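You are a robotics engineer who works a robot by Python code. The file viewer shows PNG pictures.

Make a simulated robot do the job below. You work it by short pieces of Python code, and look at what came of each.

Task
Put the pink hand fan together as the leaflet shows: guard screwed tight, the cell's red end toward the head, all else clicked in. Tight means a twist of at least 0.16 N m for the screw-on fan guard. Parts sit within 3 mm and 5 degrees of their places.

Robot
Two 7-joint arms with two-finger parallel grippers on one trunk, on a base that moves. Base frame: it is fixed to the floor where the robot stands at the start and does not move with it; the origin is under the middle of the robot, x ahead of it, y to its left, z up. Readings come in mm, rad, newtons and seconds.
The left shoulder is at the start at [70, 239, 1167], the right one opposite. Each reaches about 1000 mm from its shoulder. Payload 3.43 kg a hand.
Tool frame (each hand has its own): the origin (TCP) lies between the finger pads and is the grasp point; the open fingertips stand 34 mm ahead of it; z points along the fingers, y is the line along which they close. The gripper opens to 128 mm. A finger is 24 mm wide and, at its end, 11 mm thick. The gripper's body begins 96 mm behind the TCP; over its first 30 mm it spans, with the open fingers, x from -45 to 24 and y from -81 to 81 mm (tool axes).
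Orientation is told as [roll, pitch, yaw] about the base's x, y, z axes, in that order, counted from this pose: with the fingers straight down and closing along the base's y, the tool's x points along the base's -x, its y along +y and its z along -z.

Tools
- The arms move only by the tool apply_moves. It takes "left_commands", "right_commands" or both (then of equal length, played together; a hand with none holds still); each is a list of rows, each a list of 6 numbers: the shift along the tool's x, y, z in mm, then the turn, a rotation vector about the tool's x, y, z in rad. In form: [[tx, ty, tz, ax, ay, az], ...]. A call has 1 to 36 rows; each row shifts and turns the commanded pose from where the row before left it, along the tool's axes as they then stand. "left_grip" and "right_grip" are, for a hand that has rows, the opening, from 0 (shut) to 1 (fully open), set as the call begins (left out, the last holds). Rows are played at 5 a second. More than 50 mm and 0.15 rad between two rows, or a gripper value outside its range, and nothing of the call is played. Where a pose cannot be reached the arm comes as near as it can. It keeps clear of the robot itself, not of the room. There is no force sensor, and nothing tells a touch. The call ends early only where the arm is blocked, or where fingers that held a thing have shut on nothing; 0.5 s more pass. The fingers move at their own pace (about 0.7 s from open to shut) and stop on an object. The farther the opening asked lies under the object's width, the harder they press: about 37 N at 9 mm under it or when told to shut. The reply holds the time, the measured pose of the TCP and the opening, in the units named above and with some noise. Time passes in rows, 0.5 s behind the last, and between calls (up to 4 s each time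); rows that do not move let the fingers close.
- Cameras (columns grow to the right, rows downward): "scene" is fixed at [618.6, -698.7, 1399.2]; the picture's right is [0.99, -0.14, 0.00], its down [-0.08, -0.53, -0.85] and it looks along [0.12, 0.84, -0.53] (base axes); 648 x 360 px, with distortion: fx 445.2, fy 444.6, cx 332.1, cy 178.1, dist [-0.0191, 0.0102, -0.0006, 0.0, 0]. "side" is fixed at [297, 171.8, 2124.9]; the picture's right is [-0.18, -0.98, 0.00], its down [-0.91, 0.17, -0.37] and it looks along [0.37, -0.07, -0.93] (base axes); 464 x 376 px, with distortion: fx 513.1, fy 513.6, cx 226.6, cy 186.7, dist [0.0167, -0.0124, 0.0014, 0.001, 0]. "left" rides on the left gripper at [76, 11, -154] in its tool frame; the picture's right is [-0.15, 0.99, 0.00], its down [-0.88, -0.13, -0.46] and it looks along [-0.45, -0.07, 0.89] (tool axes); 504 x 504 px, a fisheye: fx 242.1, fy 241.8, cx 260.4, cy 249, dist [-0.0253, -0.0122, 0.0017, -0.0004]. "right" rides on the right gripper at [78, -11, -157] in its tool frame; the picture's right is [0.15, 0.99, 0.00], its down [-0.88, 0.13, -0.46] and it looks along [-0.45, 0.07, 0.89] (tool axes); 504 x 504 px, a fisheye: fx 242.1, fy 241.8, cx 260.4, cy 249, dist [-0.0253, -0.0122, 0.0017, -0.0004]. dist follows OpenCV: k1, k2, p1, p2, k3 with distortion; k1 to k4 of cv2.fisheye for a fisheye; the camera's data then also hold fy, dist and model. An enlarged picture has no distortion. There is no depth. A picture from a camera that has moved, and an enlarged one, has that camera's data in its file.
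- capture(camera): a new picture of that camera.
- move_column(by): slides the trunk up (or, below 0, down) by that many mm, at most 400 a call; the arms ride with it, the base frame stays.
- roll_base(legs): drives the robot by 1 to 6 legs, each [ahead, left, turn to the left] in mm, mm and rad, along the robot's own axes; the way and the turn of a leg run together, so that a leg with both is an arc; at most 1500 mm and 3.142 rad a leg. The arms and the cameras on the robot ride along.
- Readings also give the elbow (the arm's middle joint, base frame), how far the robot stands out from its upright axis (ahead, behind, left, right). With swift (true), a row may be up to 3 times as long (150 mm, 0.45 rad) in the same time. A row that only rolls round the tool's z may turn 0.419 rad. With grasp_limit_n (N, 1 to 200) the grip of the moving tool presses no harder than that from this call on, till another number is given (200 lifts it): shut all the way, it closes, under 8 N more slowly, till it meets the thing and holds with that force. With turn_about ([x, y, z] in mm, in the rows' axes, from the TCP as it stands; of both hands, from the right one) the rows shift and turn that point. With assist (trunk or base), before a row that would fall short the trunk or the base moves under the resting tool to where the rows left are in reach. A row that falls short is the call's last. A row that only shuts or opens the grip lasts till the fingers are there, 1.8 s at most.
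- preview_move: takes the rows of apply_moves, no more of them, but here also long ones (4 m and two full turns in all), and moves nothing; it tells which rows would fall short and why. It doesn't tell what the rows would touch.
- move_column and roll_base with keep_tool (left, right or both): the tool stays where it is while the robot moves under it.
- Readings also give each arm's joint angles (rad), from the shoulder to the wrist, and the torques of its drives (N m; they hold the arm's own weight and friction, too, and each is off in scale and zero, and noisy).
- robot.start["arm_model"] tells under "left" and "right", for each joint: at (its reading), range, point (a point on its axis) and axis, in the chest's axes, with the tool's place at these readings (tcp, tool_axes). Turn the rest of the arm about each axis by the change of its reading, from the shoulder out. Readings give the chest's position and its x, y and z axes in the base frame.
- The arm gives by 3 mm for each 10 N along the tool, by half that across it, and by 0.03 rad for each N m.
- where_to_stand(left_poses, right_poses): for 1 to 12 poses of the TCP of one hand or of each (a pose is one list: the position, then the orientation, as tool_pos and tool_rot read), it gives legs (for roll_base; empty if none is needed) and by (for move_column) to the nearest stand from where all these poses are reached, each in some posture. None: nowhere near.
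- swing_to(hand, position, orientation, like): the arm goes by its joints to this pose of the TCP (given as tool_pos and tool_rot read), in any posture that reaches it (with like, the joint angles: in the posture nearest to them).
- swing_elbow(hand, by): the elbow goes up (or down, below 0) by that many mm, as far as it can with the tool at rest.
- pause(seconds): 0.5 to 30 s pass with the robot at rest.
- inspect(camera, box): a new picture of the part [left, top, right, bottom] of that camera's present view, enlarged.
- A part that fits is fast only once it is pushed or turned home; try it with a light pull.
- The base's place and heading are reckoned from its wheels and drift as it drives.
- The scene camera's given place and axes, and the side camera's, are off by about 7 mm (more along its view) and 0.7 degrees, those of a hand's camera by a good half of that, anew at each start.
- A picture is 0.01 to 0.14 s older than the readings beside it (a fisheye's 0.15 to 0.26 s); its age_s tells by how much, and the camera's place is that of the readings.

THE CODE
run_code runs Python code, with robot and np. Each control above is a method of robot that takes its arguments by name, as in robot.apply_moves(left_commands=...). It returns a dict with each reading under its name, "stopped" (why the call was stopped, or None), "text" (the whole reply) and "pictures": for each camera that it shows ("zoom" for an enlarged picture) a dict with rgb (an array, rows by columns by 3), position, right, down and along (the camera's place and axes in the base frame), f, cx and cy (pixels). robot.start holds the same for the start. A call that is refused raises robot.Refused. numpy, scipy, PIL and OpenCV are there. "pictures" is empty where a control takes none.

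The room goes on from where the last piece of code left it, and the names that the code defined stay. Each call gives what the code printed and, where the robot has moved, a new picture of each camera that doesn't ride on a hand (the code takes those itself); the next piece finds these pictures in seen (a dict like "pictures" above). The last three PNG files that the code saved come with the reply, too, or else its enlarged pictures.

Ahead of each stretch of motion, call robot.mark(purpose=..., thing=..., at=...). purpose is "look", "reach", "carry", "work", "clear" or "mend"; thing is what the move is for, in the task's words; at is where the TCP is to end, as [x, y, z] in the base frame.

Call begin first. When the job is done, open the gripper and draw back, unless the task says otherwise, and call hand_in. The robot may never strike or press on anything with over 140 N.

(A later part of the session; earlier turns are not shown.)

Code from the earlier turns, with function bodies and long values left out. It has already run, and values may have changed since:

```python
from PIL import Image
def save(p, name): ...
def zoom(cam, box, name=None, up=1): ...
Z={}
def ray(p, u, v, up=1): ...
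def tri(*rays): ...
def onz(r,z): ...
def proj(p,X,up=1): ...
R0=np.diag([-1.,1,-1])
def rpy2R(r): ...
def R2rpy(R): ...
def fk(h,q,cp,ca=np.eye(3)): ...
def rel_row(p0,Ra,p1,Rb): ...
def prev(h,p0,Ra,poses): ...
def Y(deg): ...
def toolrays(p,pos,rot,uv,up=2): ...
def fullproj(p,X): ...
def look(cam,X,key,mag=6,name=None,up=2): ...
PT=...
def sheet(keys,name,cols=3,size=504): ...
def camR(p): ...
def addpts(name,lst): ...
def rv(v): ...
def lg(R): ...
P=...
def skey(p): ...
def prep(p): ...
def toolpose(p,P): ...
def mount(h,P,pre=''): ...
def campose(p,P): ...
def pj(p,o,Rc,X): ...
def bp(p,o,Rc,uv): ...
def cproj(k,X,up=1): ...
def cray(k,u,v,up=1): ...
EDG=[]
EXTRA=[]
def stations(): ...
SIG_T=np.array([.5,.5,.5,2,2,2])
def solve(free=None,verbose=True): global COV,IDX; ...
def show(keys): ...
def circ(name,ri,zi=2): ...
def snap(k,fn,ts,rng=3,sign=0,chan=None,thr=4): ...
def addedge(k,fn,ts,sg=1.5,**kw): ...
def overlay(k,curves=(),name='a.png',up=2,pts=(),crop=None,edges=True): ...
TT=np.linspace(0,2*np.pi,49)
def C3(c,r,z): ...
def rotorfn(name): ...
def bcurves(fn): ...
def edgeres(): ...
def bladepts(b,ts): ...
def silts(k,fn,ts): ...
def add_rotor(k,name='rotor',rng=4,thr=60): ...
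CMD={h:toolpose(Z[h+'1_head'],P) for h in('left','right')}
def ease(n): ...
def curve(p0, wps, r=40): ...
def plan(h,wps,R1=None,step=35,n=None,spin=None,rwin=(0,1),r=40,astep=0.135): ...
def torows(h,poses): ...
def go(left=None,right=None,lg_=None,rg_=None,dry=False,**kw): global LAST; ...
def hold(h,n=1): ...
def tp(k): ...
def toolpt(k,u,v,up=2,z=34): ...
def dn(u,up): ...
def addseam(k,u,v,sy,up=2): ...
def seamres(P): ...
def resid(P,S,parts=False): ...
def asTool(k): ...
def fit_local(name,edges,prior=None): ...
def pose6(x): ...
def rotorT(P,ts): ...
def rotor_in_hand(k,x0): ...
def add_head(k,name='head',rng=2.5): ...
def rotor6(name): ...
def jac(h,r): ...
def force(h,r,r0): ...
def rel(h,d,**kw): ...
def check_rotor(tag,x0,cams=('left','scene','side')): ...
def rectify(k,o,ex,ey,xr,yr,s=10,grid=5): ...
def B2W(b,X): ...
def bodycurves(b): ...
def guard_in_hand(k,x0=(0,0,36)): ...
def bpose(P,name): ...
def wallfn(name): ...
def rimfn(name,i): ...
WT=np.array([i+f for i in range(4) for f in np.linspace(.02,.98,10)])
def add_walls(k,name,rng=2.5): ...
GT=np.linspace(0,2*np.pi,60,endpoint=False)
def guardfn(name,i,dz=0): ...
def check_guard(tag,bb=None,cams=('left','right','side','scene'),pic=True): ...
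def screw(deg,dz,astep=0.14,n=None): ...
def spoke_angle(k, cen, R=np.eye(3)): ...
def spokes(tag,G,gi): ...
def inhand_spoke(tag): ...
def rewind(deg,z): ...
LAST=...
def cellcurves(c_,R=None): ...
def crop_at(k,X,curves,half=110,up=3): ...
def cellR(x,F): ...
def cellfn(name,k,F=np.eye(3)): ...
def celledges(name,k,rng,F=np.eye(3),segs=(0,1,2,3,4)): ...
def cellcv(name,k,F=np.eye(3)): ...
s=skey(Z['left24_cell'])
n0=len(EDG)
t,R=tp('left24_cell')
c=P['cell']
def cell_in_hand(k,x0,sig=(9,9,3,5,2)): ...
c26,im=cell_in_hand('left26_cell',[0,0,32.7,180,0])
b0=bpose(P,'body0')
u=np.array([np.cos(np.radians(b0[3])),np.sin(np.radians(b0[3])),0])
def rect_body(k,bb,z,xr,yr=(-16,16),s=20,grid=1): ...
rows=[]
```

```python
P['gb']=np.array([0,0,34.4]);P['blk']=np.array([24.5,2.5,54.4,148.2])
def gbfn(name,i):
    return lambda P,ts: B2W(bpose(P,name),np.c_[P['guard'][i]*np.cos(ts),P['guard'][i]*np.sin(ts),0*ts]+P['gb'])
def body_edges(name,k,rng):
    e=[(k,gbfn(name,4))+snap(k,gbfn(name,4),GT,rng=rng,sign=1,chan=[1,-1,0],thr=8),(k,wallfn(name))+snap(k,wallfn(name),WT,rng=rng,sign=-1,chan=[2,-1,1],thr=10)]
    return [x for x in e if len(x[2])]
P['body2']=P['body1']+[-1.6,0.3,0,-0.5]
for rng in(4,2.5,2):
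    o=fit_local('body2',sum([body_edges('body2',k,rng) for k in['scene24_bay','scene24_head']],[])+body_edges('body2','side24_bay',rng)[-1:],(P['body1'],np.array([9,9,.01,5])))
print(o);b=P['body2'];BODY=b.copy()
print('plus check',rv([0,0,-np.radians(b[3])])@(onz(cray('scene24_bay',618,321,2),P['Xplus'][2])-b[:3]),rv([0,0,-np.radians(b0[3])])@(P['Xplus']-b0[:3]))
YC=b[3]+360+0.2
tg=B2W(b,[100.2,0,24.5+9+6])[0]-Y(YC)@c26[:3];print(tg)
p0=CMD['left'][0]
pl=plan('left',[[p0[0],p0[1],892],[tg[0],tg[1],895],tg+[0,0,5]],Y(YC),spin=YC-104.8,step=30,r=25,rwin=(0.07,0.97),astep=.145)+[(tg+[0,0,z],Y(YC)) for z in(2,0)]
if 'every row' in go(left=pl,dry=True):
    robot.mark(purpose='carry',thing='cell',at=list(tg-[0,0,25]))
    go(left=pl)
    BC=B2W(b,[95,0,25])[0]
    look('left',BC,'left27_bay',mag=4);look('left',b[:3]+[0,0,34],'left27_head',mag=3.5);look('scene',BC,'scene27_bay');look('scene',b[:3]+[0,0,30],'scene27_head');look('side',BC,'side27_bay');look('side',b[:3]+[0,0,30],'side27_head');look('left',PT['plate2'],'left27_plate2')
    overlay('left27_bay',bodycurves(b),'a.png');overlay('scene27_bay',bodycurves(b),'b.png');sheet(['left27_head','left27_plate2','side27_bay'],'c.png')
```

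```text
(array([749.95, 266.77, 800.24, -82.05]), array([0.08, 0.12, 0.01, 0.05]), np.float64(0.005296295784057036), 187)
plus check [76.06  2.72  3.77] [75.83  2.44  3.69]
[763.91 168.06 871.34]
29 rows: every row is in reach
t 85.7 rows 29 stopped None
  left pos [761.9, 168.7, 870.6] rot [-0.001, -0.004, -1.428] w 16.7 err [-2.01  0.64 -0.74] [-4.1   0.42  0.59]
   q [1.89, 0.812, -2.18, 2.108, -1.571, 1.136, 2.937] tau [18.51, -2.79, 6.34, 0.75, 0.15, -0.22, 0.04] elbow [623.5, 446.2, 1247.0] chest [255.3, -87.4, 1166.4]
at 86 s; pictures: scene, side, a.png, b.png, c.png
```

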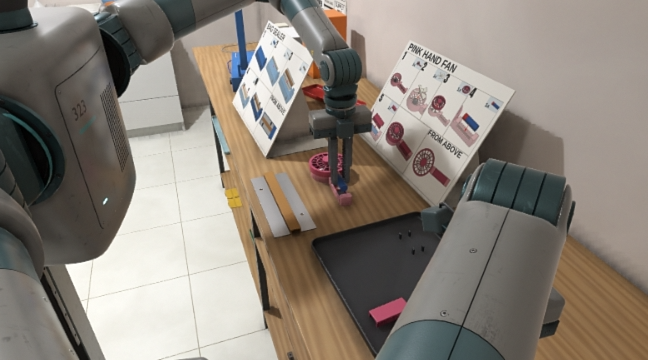

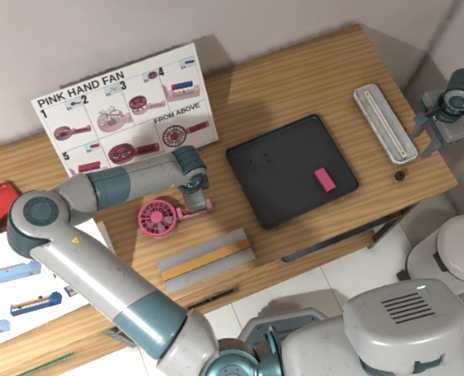

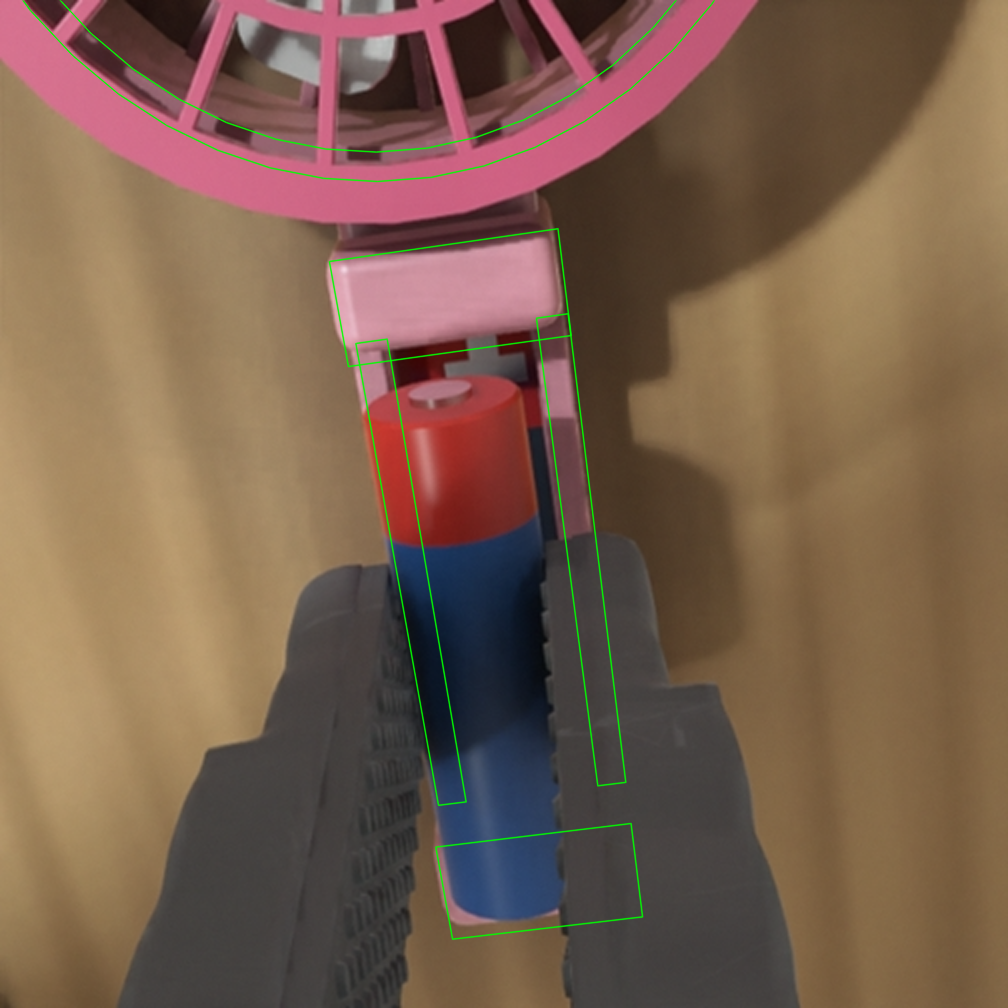

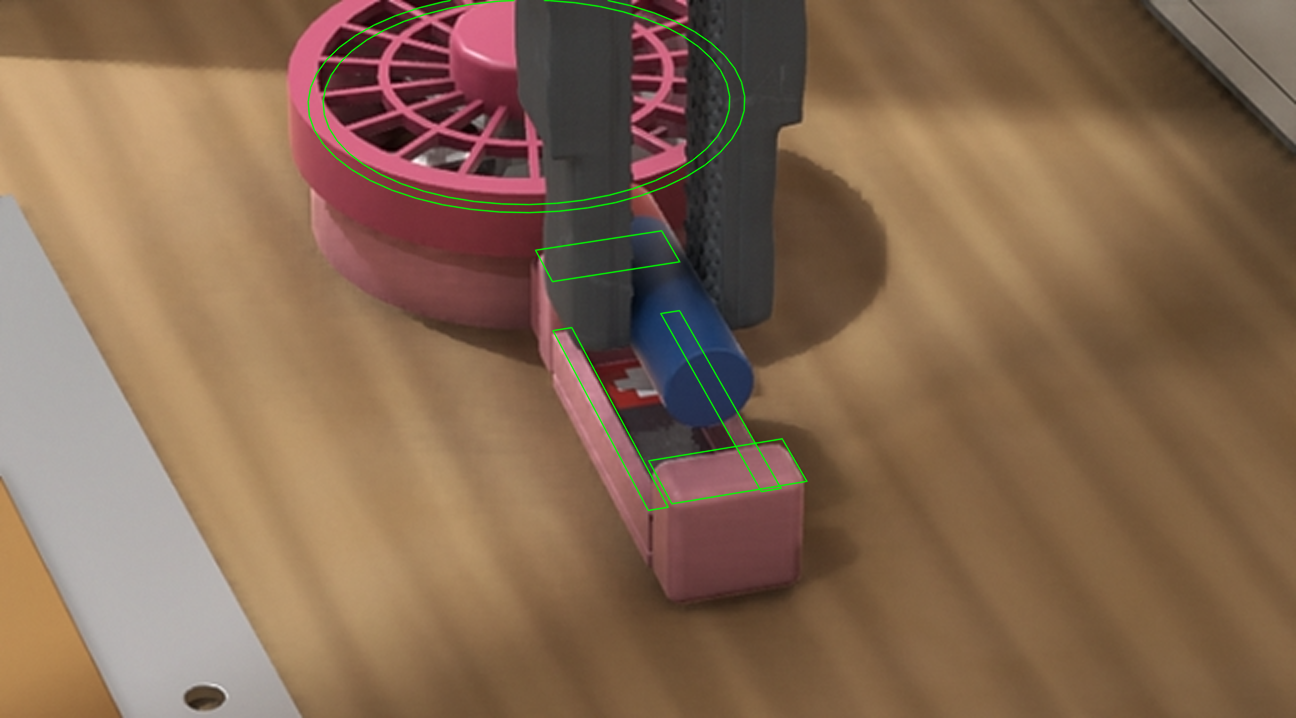

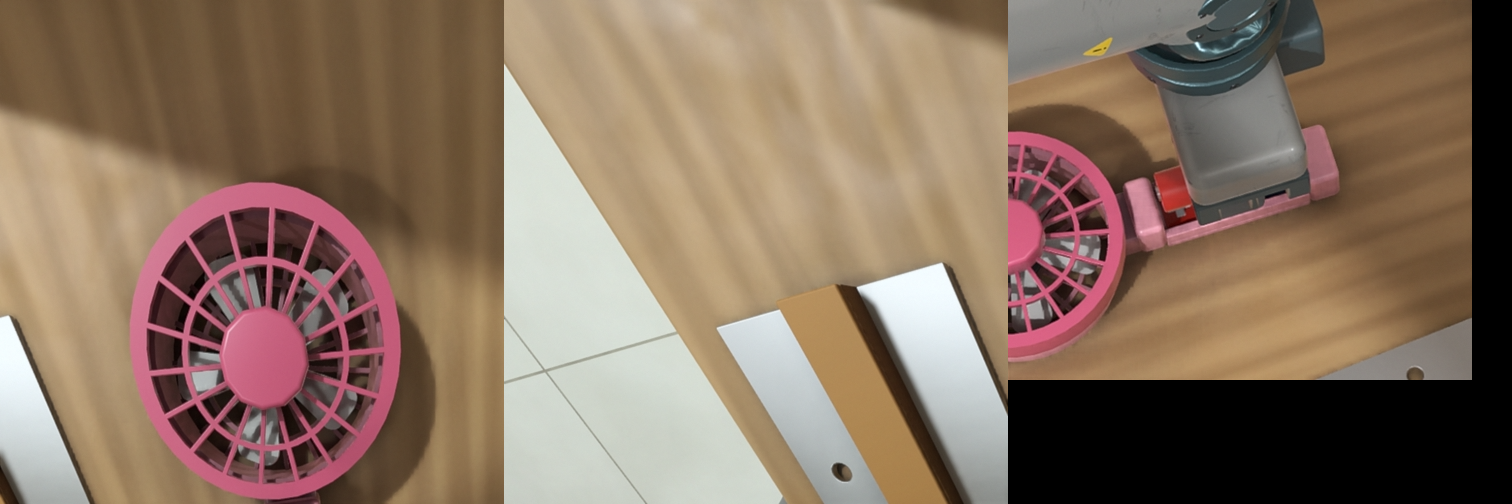

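```python
addpts('P1',[('left27_plate2',716,327)]);addpts('P2',[('left27_plate2',943,263)]);addpts('hB',[('left27_plate2',842,472)])
P['blk']=np.array([24.3,2.5,54.4,66.7,133.3,148.2])
EXTRA[:]=[seamres,lambda P:(P['blk']-[24.3,2.5,54.4,66.7,133.3,148.2])/np.array([1,.3,1,.15,.15,1]),lambda P:(P['gb']-[0,0,34.4])/np.array([.5,.5,1]),lambda P:(P['body2'][2]-P['head'][2]+27.5)/.05]
def blkfn(name,k):
    bb=bpose(P,name);oc=rv([0,0,-np.radians(bb[3])])@(campose(Z[k],P)[0]-bb[:3])
    us=P['blk'][2:];sg=np.array([-1,1,-1,1]);d=np.c_[us-oc[0],np.full(4,23-oc[2])];d/=np.linalg.norm(d,axis=1)[:,None]
    nrm=np.c_[-d[:,1],d[:,0]]*sg[:,None];vis=[i for i in range(4) if nrm[i,1]>0]
    def fn(P,ts):
        i=np.floor(ts).astype(int);f=ts%1;top,rb=P['blk'][:2]
        return B2W(bpose(P,name),np.c_[P['blk'][2:][i]-sg[i]*rb+rb*nrm[i,0],sg[i]*(f-.5)*17,top-rb+rb*nrm[i,1]])
    return fn,np.array([i+f for i in vis for f in np.linspace(.02,.98,8)])
def blk_edges(name,k,rng,only=None):
    fn,ts=blkfn(name,k)
    if only is not None: ts=ts[np.isin(np.floor(ts),only)]
    e=(k,fn)+snap(k,fn,ts,rng=rng,sign=-1,chan=[1,0,1],thr=12);return [e] if len(e[2]) else []
s=skey(Z['left27_bay']);P[s]=np.zeros(6);solve(free=[s],verbose=False)
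t,R=toolpose(Z['left27_bay'],P);P['cell27']=np.r_[t+R@c26[:3],YC-180.2,0]
n0=len(EDG)
for rng in(7,3.5,2.5):
    del EDG[n0:];E=[]
    for k in['left1_bay','left0_bay','left7_bay','scene0_bay','left2_bay']: E+=blk_edges('body0',k,2.5)
    E+=blk_edges('body1','right13_bay',2.5,[2])
    E+=body_edges('body2','left27_head',rng)[:1]+body_edges('body2','left27_bay',rng)+blk_edges('body2','left27_bay',rng,[1])
    E+=body_edges('body2','scene24_bay',2)[1:]+body_edges('body2','scene24_head',2)[:1]+blk_edges('body2','scene24_bay',2.5)+body_edges('body2','side27_head',2.5)[:1]+blk_edges('body2','side27_bay',2.5,[3])+body_edges('body2','side24_bay',2)[-1:]
    E+=celledges('cell27','left27_bay',rng)+celledges('cell27','scene27_bay',rng,segs=(0,1,2,3))+celledges('cell27','side27_bay',min(rng,3),segs=(0,1,4))
    EDG.extend([e+(1.5,) for e in E]);solve(free=[s,'body2','gb','blk','cell27'],verbose=False)
solve();show(['body2','gb','blk','cell27','left',s]);b=P['body2']
def inbody(X,bb): return rv([0,0,-np.radians(bb[3])])@(np.array(X[:3])-bb[:3])
t,R=tp('left27_bay');print('cell in body',inbody(P['cell27'],b),P['cell27'][3]-b[3],'in tool',R.T@(P['cell27'][:3]-t))
overlay('left27_bay',cellcv('cell27','left27_bay'),'a.png');overlay('scene27_bay',cellcv('cell27','scene27_bay'),'b.png',3,crop=(600,200,1400,1000))
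```

```text
rms pts 0.657429639603712 fing 0.5285110483915254
  out ('c1', 'side0_cover', 171, 144) [ 1.57 -2.01]
  out ('hub', 'side0_rotor', 234, 186) [-2.2   0.28]
body2 [749.7  267.08 800.04 -82.03] +- [0.36 0.24 0.39 0.19]
gb [ 0.14 -0.03 34.33] +- [0.14 0.3  0.15]
blk [ 25.12   2.54  53.86  66.57 133.27 147.98] +- [0.22 0.29 0.16 0.1  0.12 0.16]
cell27 [762.57 167.24 838.41  98.12   0.04] +- [0.19 0.21 0.4  0.21 0.37]
left [ 8.01  3.53 -7.48  0.75  2.11 -3.55] +- [0.29 0.21 0.35 0.84 1.16 0.78]
S_left_85.7 [ 0.63 -0.49  0.27  0.92 -1.31 -0.41] +- [0.19 0.22 0.27 1.29 1.2  1.06]
left27_bay tool [762.53 168.21 870.87] rpy mrad [    0.43    -3.28 -1428.41] tips [762.56 168.1  836.87]
cell in body [100.66  -1.1   38.37] 180.15095389469943 in tool [-0.85 -0.11 32.47]
at 86 s; pictures: a.png, b.png
```

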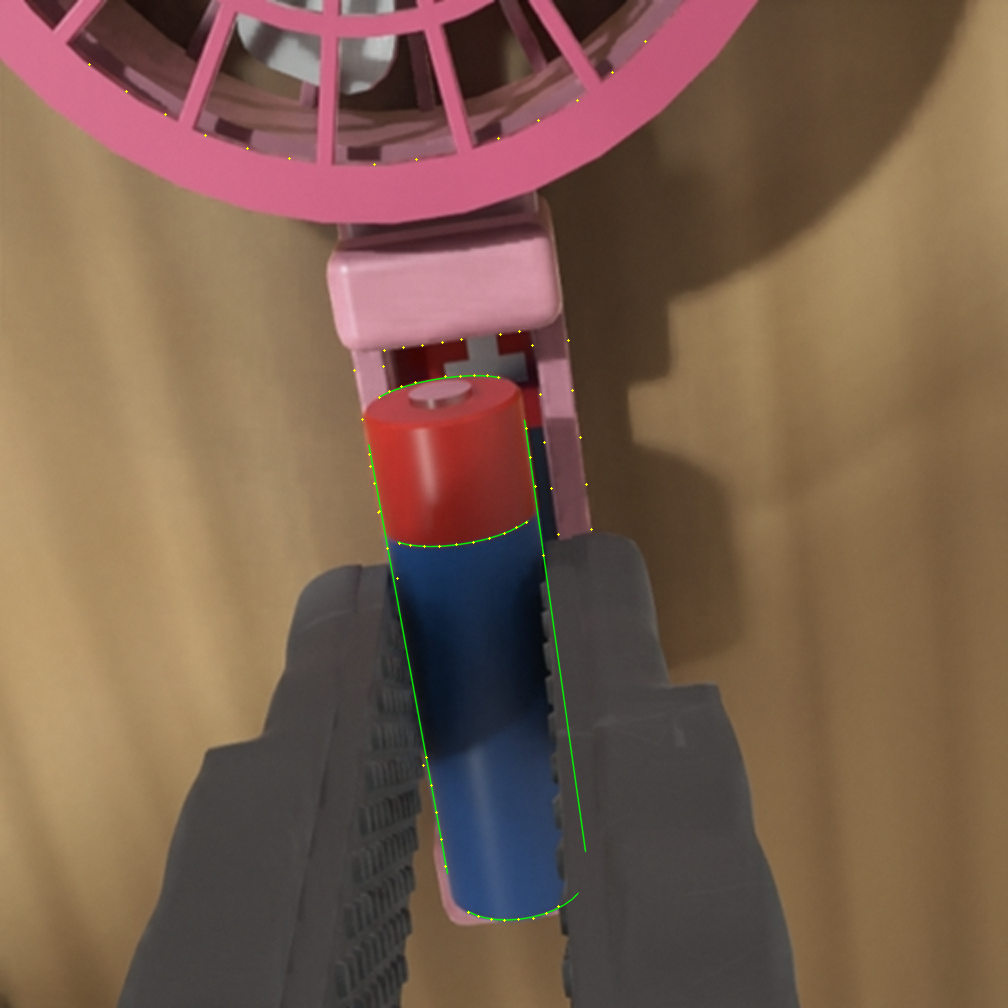

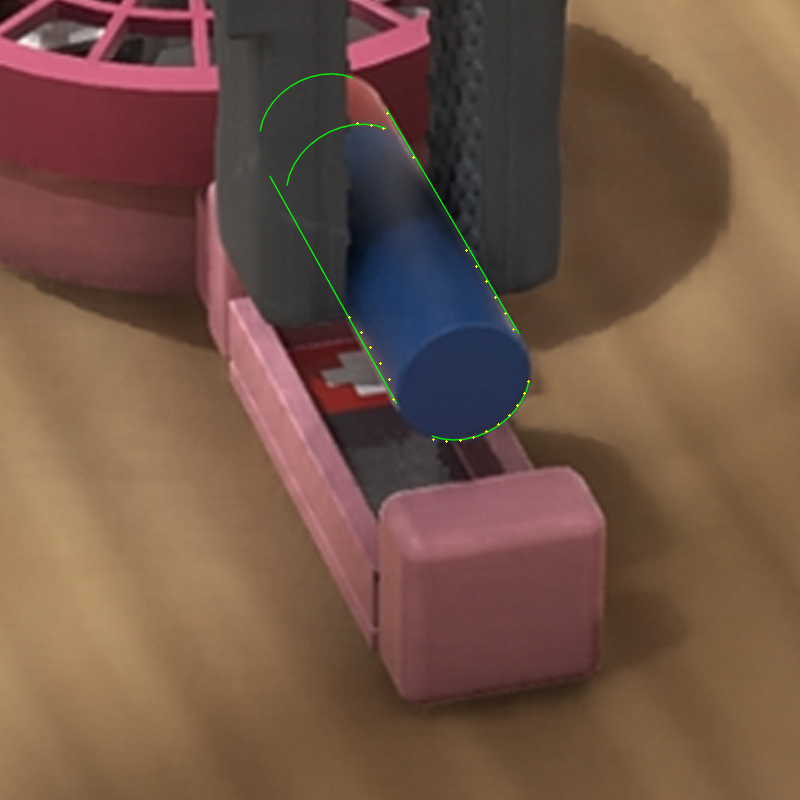

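```python
def check_cell(tag,x0,held=True,ycrop=(600,200,1400,1000)):
    bb=BODY;BC=B2W(bb,[95,0,18])[0]
    look('left',BC,'left%s_bay'%tag,mag=4);look('left',bb[:3]+[0,0,34],'left%s_head'%tag,mag=3.3)
    for cam in('scene','side'): look(cam,BC,cam+tag+'_bay');look(cam,bb[:3]+[0,0,30],cam+tag+'_head')
    K=lambda c_,w:c_+tag+'_'+w
    P['_b']=bb.copy()
    for rng in(4,2):
        o=fit_local('_b',body_edges('_b',K('scene','bay'),rng)[1:]+body_edges('_b',K('scene','head'),rng)[:1]+blk_edges('_b',K('scene','bay'),rng,[2])+body_edges('_b',K('side','head'),rng)[:1]+blk_edges('_b',K('side','bay'),rng,[3]),(bb,np.array([5,5,.3,3])))
    print('body shift',o[0]-bb,o[1]);s=skey(Z[K('left','bay')]);P[s]=np.zeros(6)
    for rng in(8,3,2): fit_local(s,body_edges('_b',K('left','head'),rng)[:1]+body_edges('_b',K('left','bay'),rng)[:1]+(blk_edges('_b',K('left','bay'),rng,[3]) if rng<5 else []),(np.zeros(6),SIG_T*1.5))
    t,R=toolpose(Z[K('left','bay')],P);print('tips in body',inbody(t+34*R[:,2],P['_b']))
    if x0 is None: return P.pop('_b')
    P['_c']=np.r_[t+R@np.array([-0.8,-0.1,32.3]),x0[3:]] if held else np.array(x0,float);x0=P['_c'].copy()
    for rng in(6,3,2): o=fit_local('_c',celledges('_c',K('left','bay'),rng,segs=(0,1,2,3))+celledges('_c',K('scene','bay'),rng,segs=(0,1,2)),(x0,np.array([3,3,3,1,1])))
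    print('cell in body',inbody(o[0],P['_b']),o[0][3]-P['_b'][3],o[0][4],'sd',o[1],'in tool',R.T@(o[0][:3]-t))
    overlay(K('left','bay'),cellcv('_c',K('left','bay')),'a.png');overlay(K('scene','bay'),cellcv('_c',K('scene','bay'))[:3],'b.png',3,crop=ycrop)
    return P.pop('_b'),P.pop('_c')
BODY=P['body2'].copy();r0=LAST
r=go(left=plan('left',[CMD['left'][0]+[0.6,0.4,-2],CMD['left'][0]+[0.6,0.4,-19]],step=5,r=1));print(force('left',r,r0))
bb,c28=check_cell('28',P['cell27'])
```

```text
t 87.4 rows 7 stopped None
  left pos [764.3, 167.9, 851.9] rot [-0.001, -0.004, -1.428] w 16.7 err [-0.21 -0.56 -0.44] [-4.1   0.42  0.59]
   q [1.817, 0.82, -2.133, 2.094, -1.618, 1.154, 2.944] tau [18.28, -1.08, 6.25, -0.43, 0.04, -0.28, -0.08] elbow [627.5, 450.1, 1223.8] chest [255.3, -87.5, 1165.9]
[ 0.91  0.39 -0.95]
body shift [ 0.16 -0.59 -0.02 -0.18] [0.08 0.08 0.1  0.1 ]
tips in body [99.78  0.92 17.88]
cell in body [100.52   0.77  19.59] 180.28726921934484 -0.06417835892545348 sd [0.07 0.11 0.2  0.19 0.28] in tool [-0.74 -0.16 32.3 ]
at 87 s; pictures: scene, side, a.png, b.png
```

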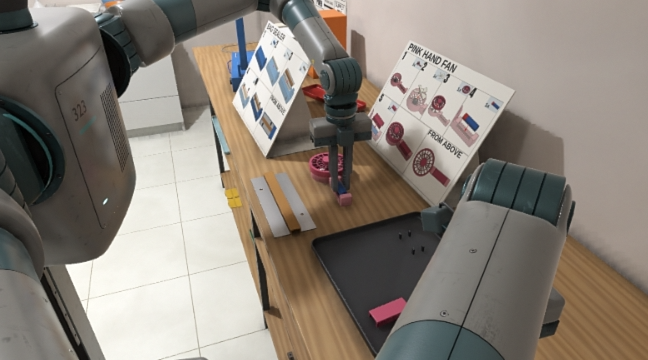

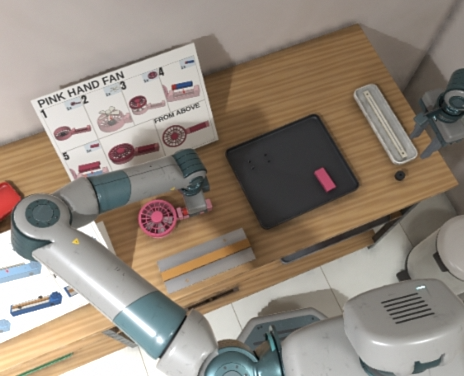

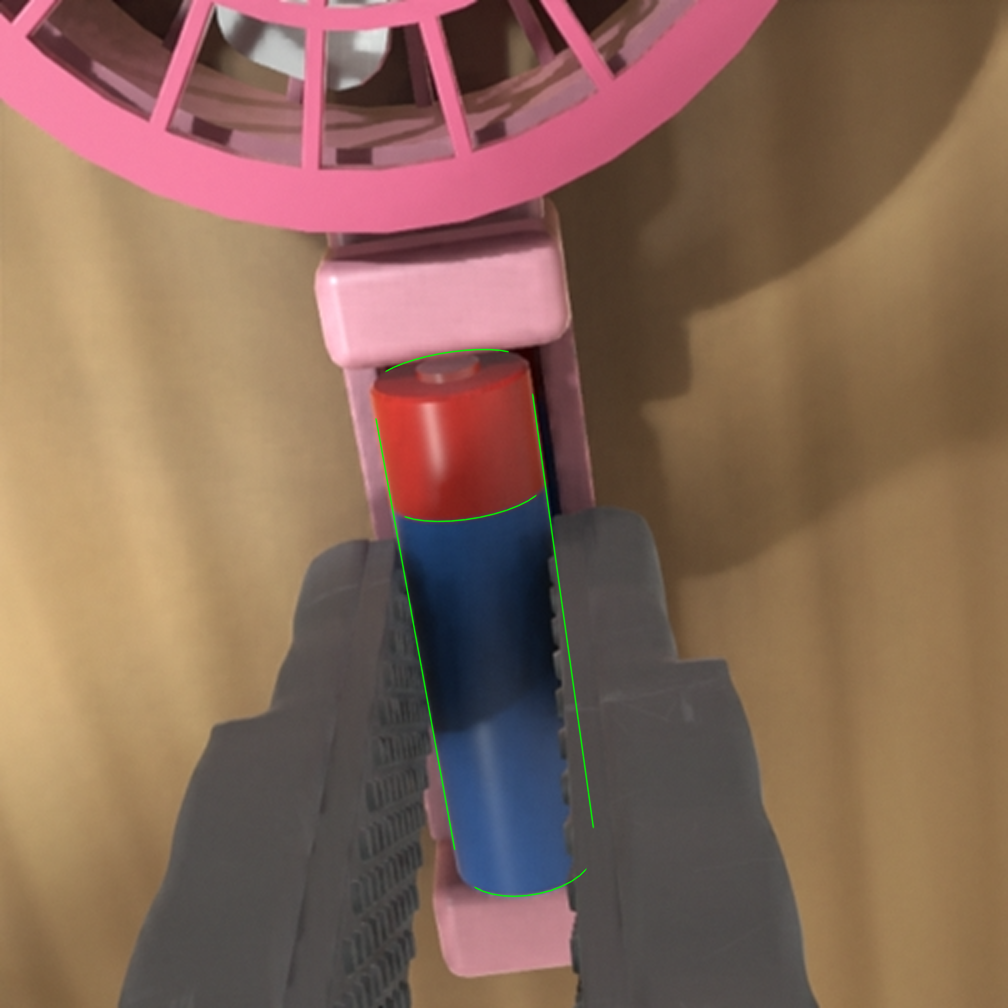

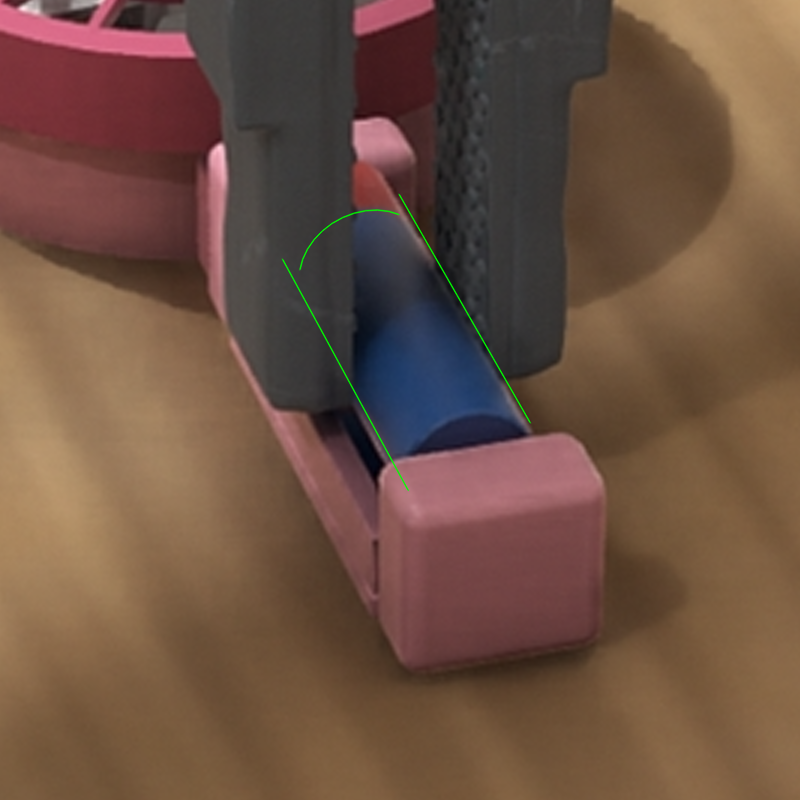

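```python
BODY=bb.copy();r0=LAST
robot.mark(purpose='work',thing='cell',at=[763.6,168,846])
r=go(left=rel('left',[-0.4,0,-9],step=3));print(force('left',r,r0))
bb,c29=check_cell('29',c28)
```

```text
t 88.6 rows 6 stopped None
  left pos [763.8, 168.3, 846.6] rot [0.003, -0.002, -1.428] w 16.7 err [-0.31 -0.16  3.26] [-1.55 -3.25  0.6 ]
   q [1.806, 0.819, -2.135, 2.093, -1.632, 1.148, 2.95] tau [14.58, -2.42, 4.08, -0.36, 0.3, -0.59, -0.13] elbow [628.2, 450.2, 1223.3] chest [254.0, -88.0, 1167.5]
[-0.36 -1.52 -8.11]
body shift [ 0.   -0.06 -0.1   0.07] [0.08 0.08 0.1  0.14]
tips in body [99.19  0.5  12.68]
cell in body [99.85  0.34 14.53] 180.24103426290893 -0.2534794481810314 sd [0.09 0.1  0.18 0.2  0.28] in tool [-0.66 -0.16 32.16]
at 89 s; pictures: scene, side, a.png, b.png
```

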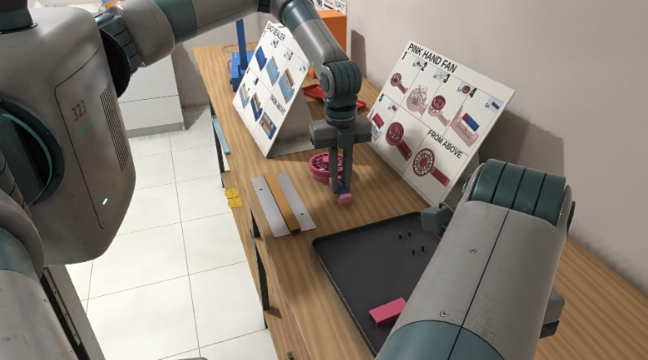

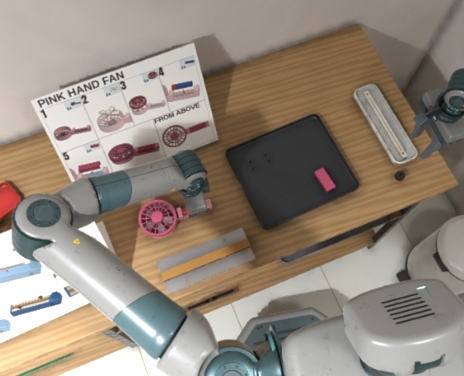

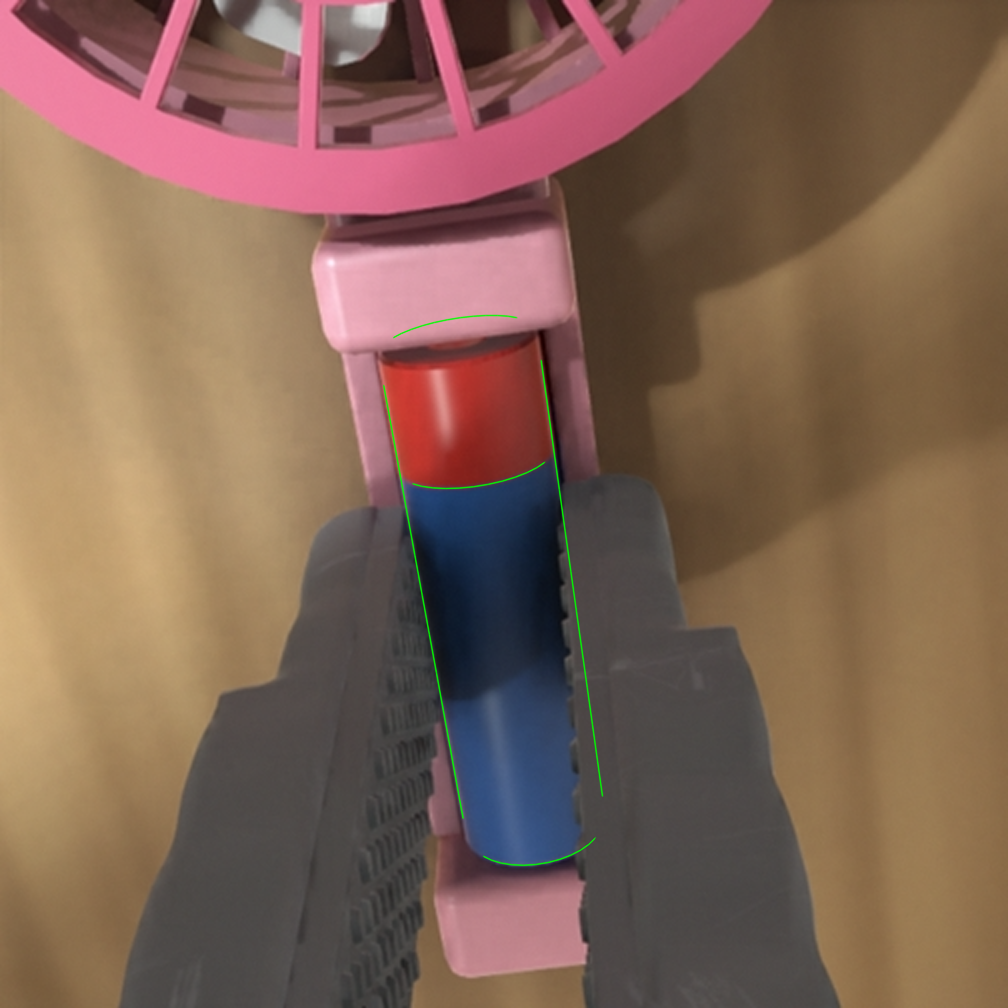

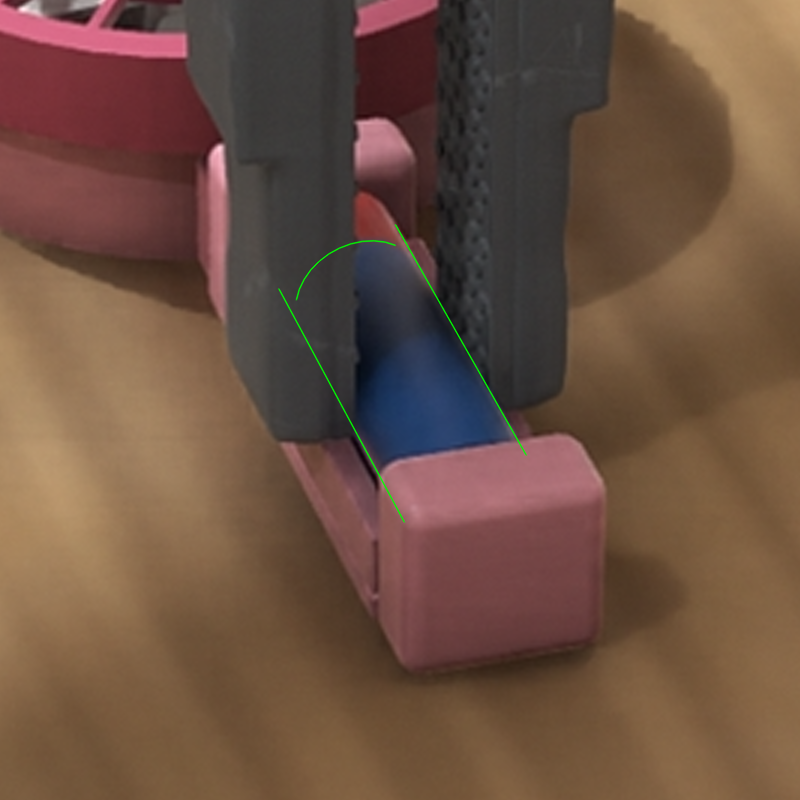

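```python
BODY=bb.copy()
go(left=rel('left',[0,0,3],n=1),lg_=25)
r=go(left=rel('left',[0,0,17],step=7));r0=r
bb,c30=check_cell('30',c29,held=False)
```

```text
t 89.3 rows 1 stopped None
  left pos [762.5, 168.0, 847.1] rot [0.002, -0.001, -1.43] w 24.7 err [-1.61 -0.46  0.76] [-0.71 -2.12 -1.41]
   q [1.806, 0.819, -2.135, 2.094, -1.63, 1.152, 2.951] tau [16.8, -1.85, 5.61, 0.12, -0.03, -0.49, -0.09] elbow [628.2, 450.2, 1223.3] chest [254.2, -88.0, 1167.4]
t 90.5 rows 4 stopped None
  left pos [762.5, 166.5, 862.6] rot [0.003, -0.002, -1.43] w 24.6 err [-1.61 -1.96 -0.74] [-1.56 -3.25 -1.4 ]
   q [1.831, 0.826, -2.119, 2.105, -1.604, 1.175, 2.946] tau [19.59, -0.92, 6.1, -0.41, 0.18, -0.26, -0.05] elbow [624.8, 450.3, 1229.0] chest [254.5, -87.8, 1167.4]
body shift [-6.77 -0.93  0.09  3.18] [0.78 0.17 0.13 0.39]
tips in body [100.97   0.2   28.6 ]
cell in body [101.32  -1.8   14.92] 179.29932239435146 -0.28372783846625427 sd [0.09 0.16 0.3  0.38 0.49] in tool [-0.42 -2.03 47.67]
at 91 s; pictures: scene, side, a.png, b.png
```

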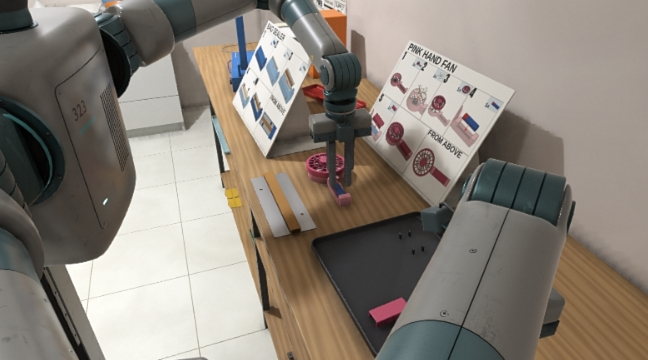

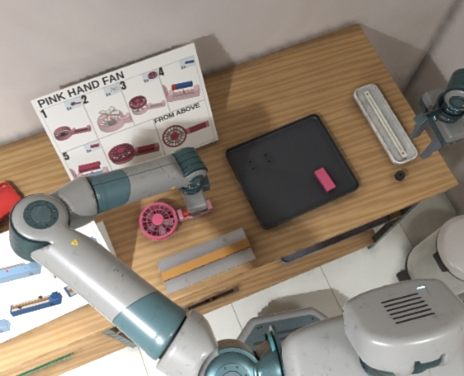

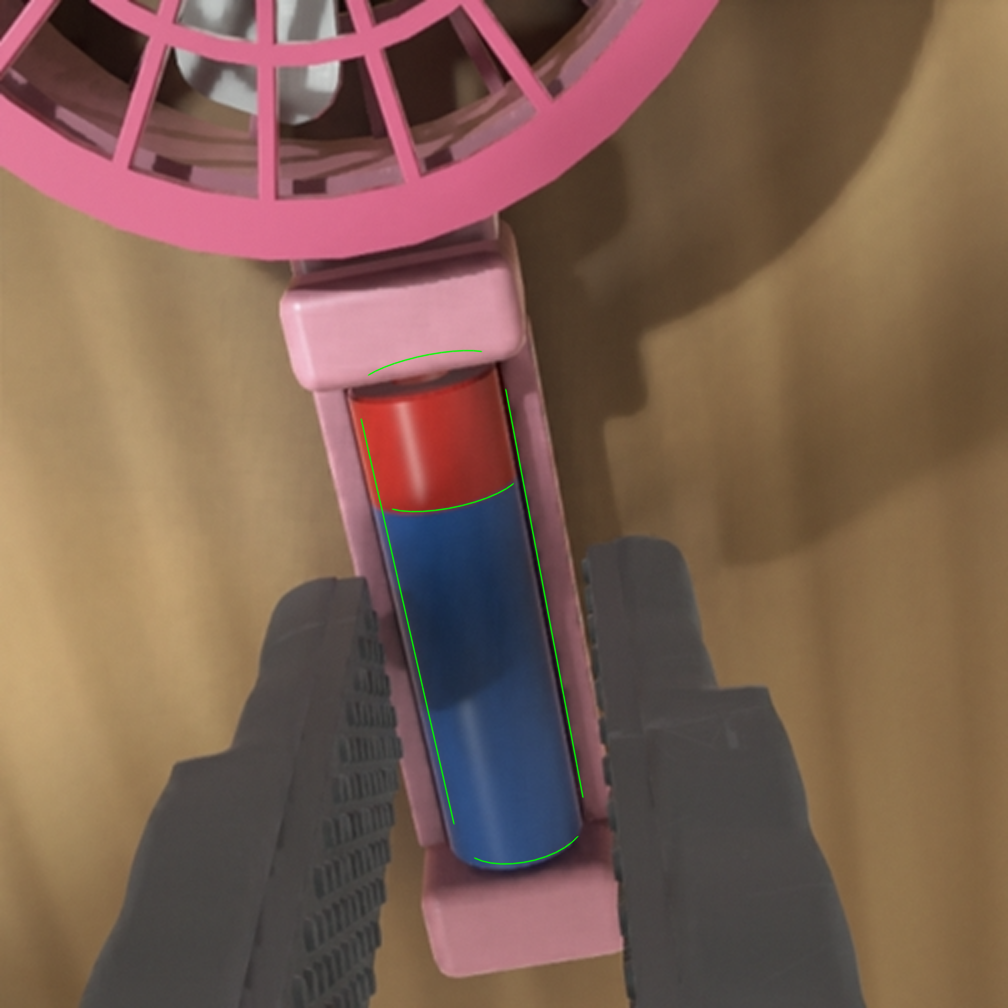

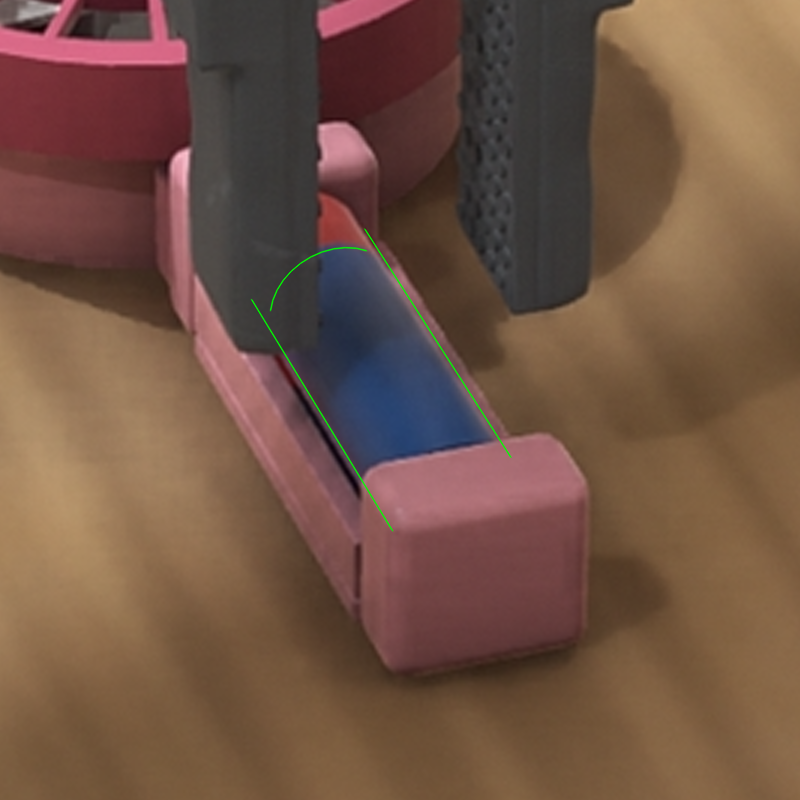

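```python
for it in range(2):
    BODY=bb.copy()+([-1.5,0,0,0] if it==0 else 0)
    bb,c30=check_cell('30',np.r_[B2W(BODY,[100,0,14.5])[0],BODY[3]+180,0],held=False)
print(bb,CMD['left'][0],c30)
overlay('left30_bay',bodycurves(bb)[2:]+[gbfn('body2',4)({**P,'body2':bb},TT)],'c.png')
```

```text
body shift [ 0.65 -0.11  0.02 -0.94] [0.07 0.08 0.09 0.08]
tips in body [101.     2.72  28.58]
cell in body [101.51   0.03  15.48] 180.3522735687498 0.09466915499685936 sd [0.07 0.1  0.19 0.19 0.3 ] in tool [-0.58 -2.71 47.09]
body shift [ 0.01  0.   -0.01 -0.02] [0.07 0.08 0.09 0.09]
tips in body [101.     2.75  28.59]
cell in body [101.48  -0.05  15.46] 180.1175509715124 0.0916780510646762 sd [0.07 0.1  0.17 0.19 0.28] in tool [-0.56 -2.82 47.12]
[742.25 265.41 800.01 -79.93] [764.11 168.46 863.34] [759.94 165.48 815.47 100.18   0.09]
at 91 s; pictures: a.png, b.png, c.png
```

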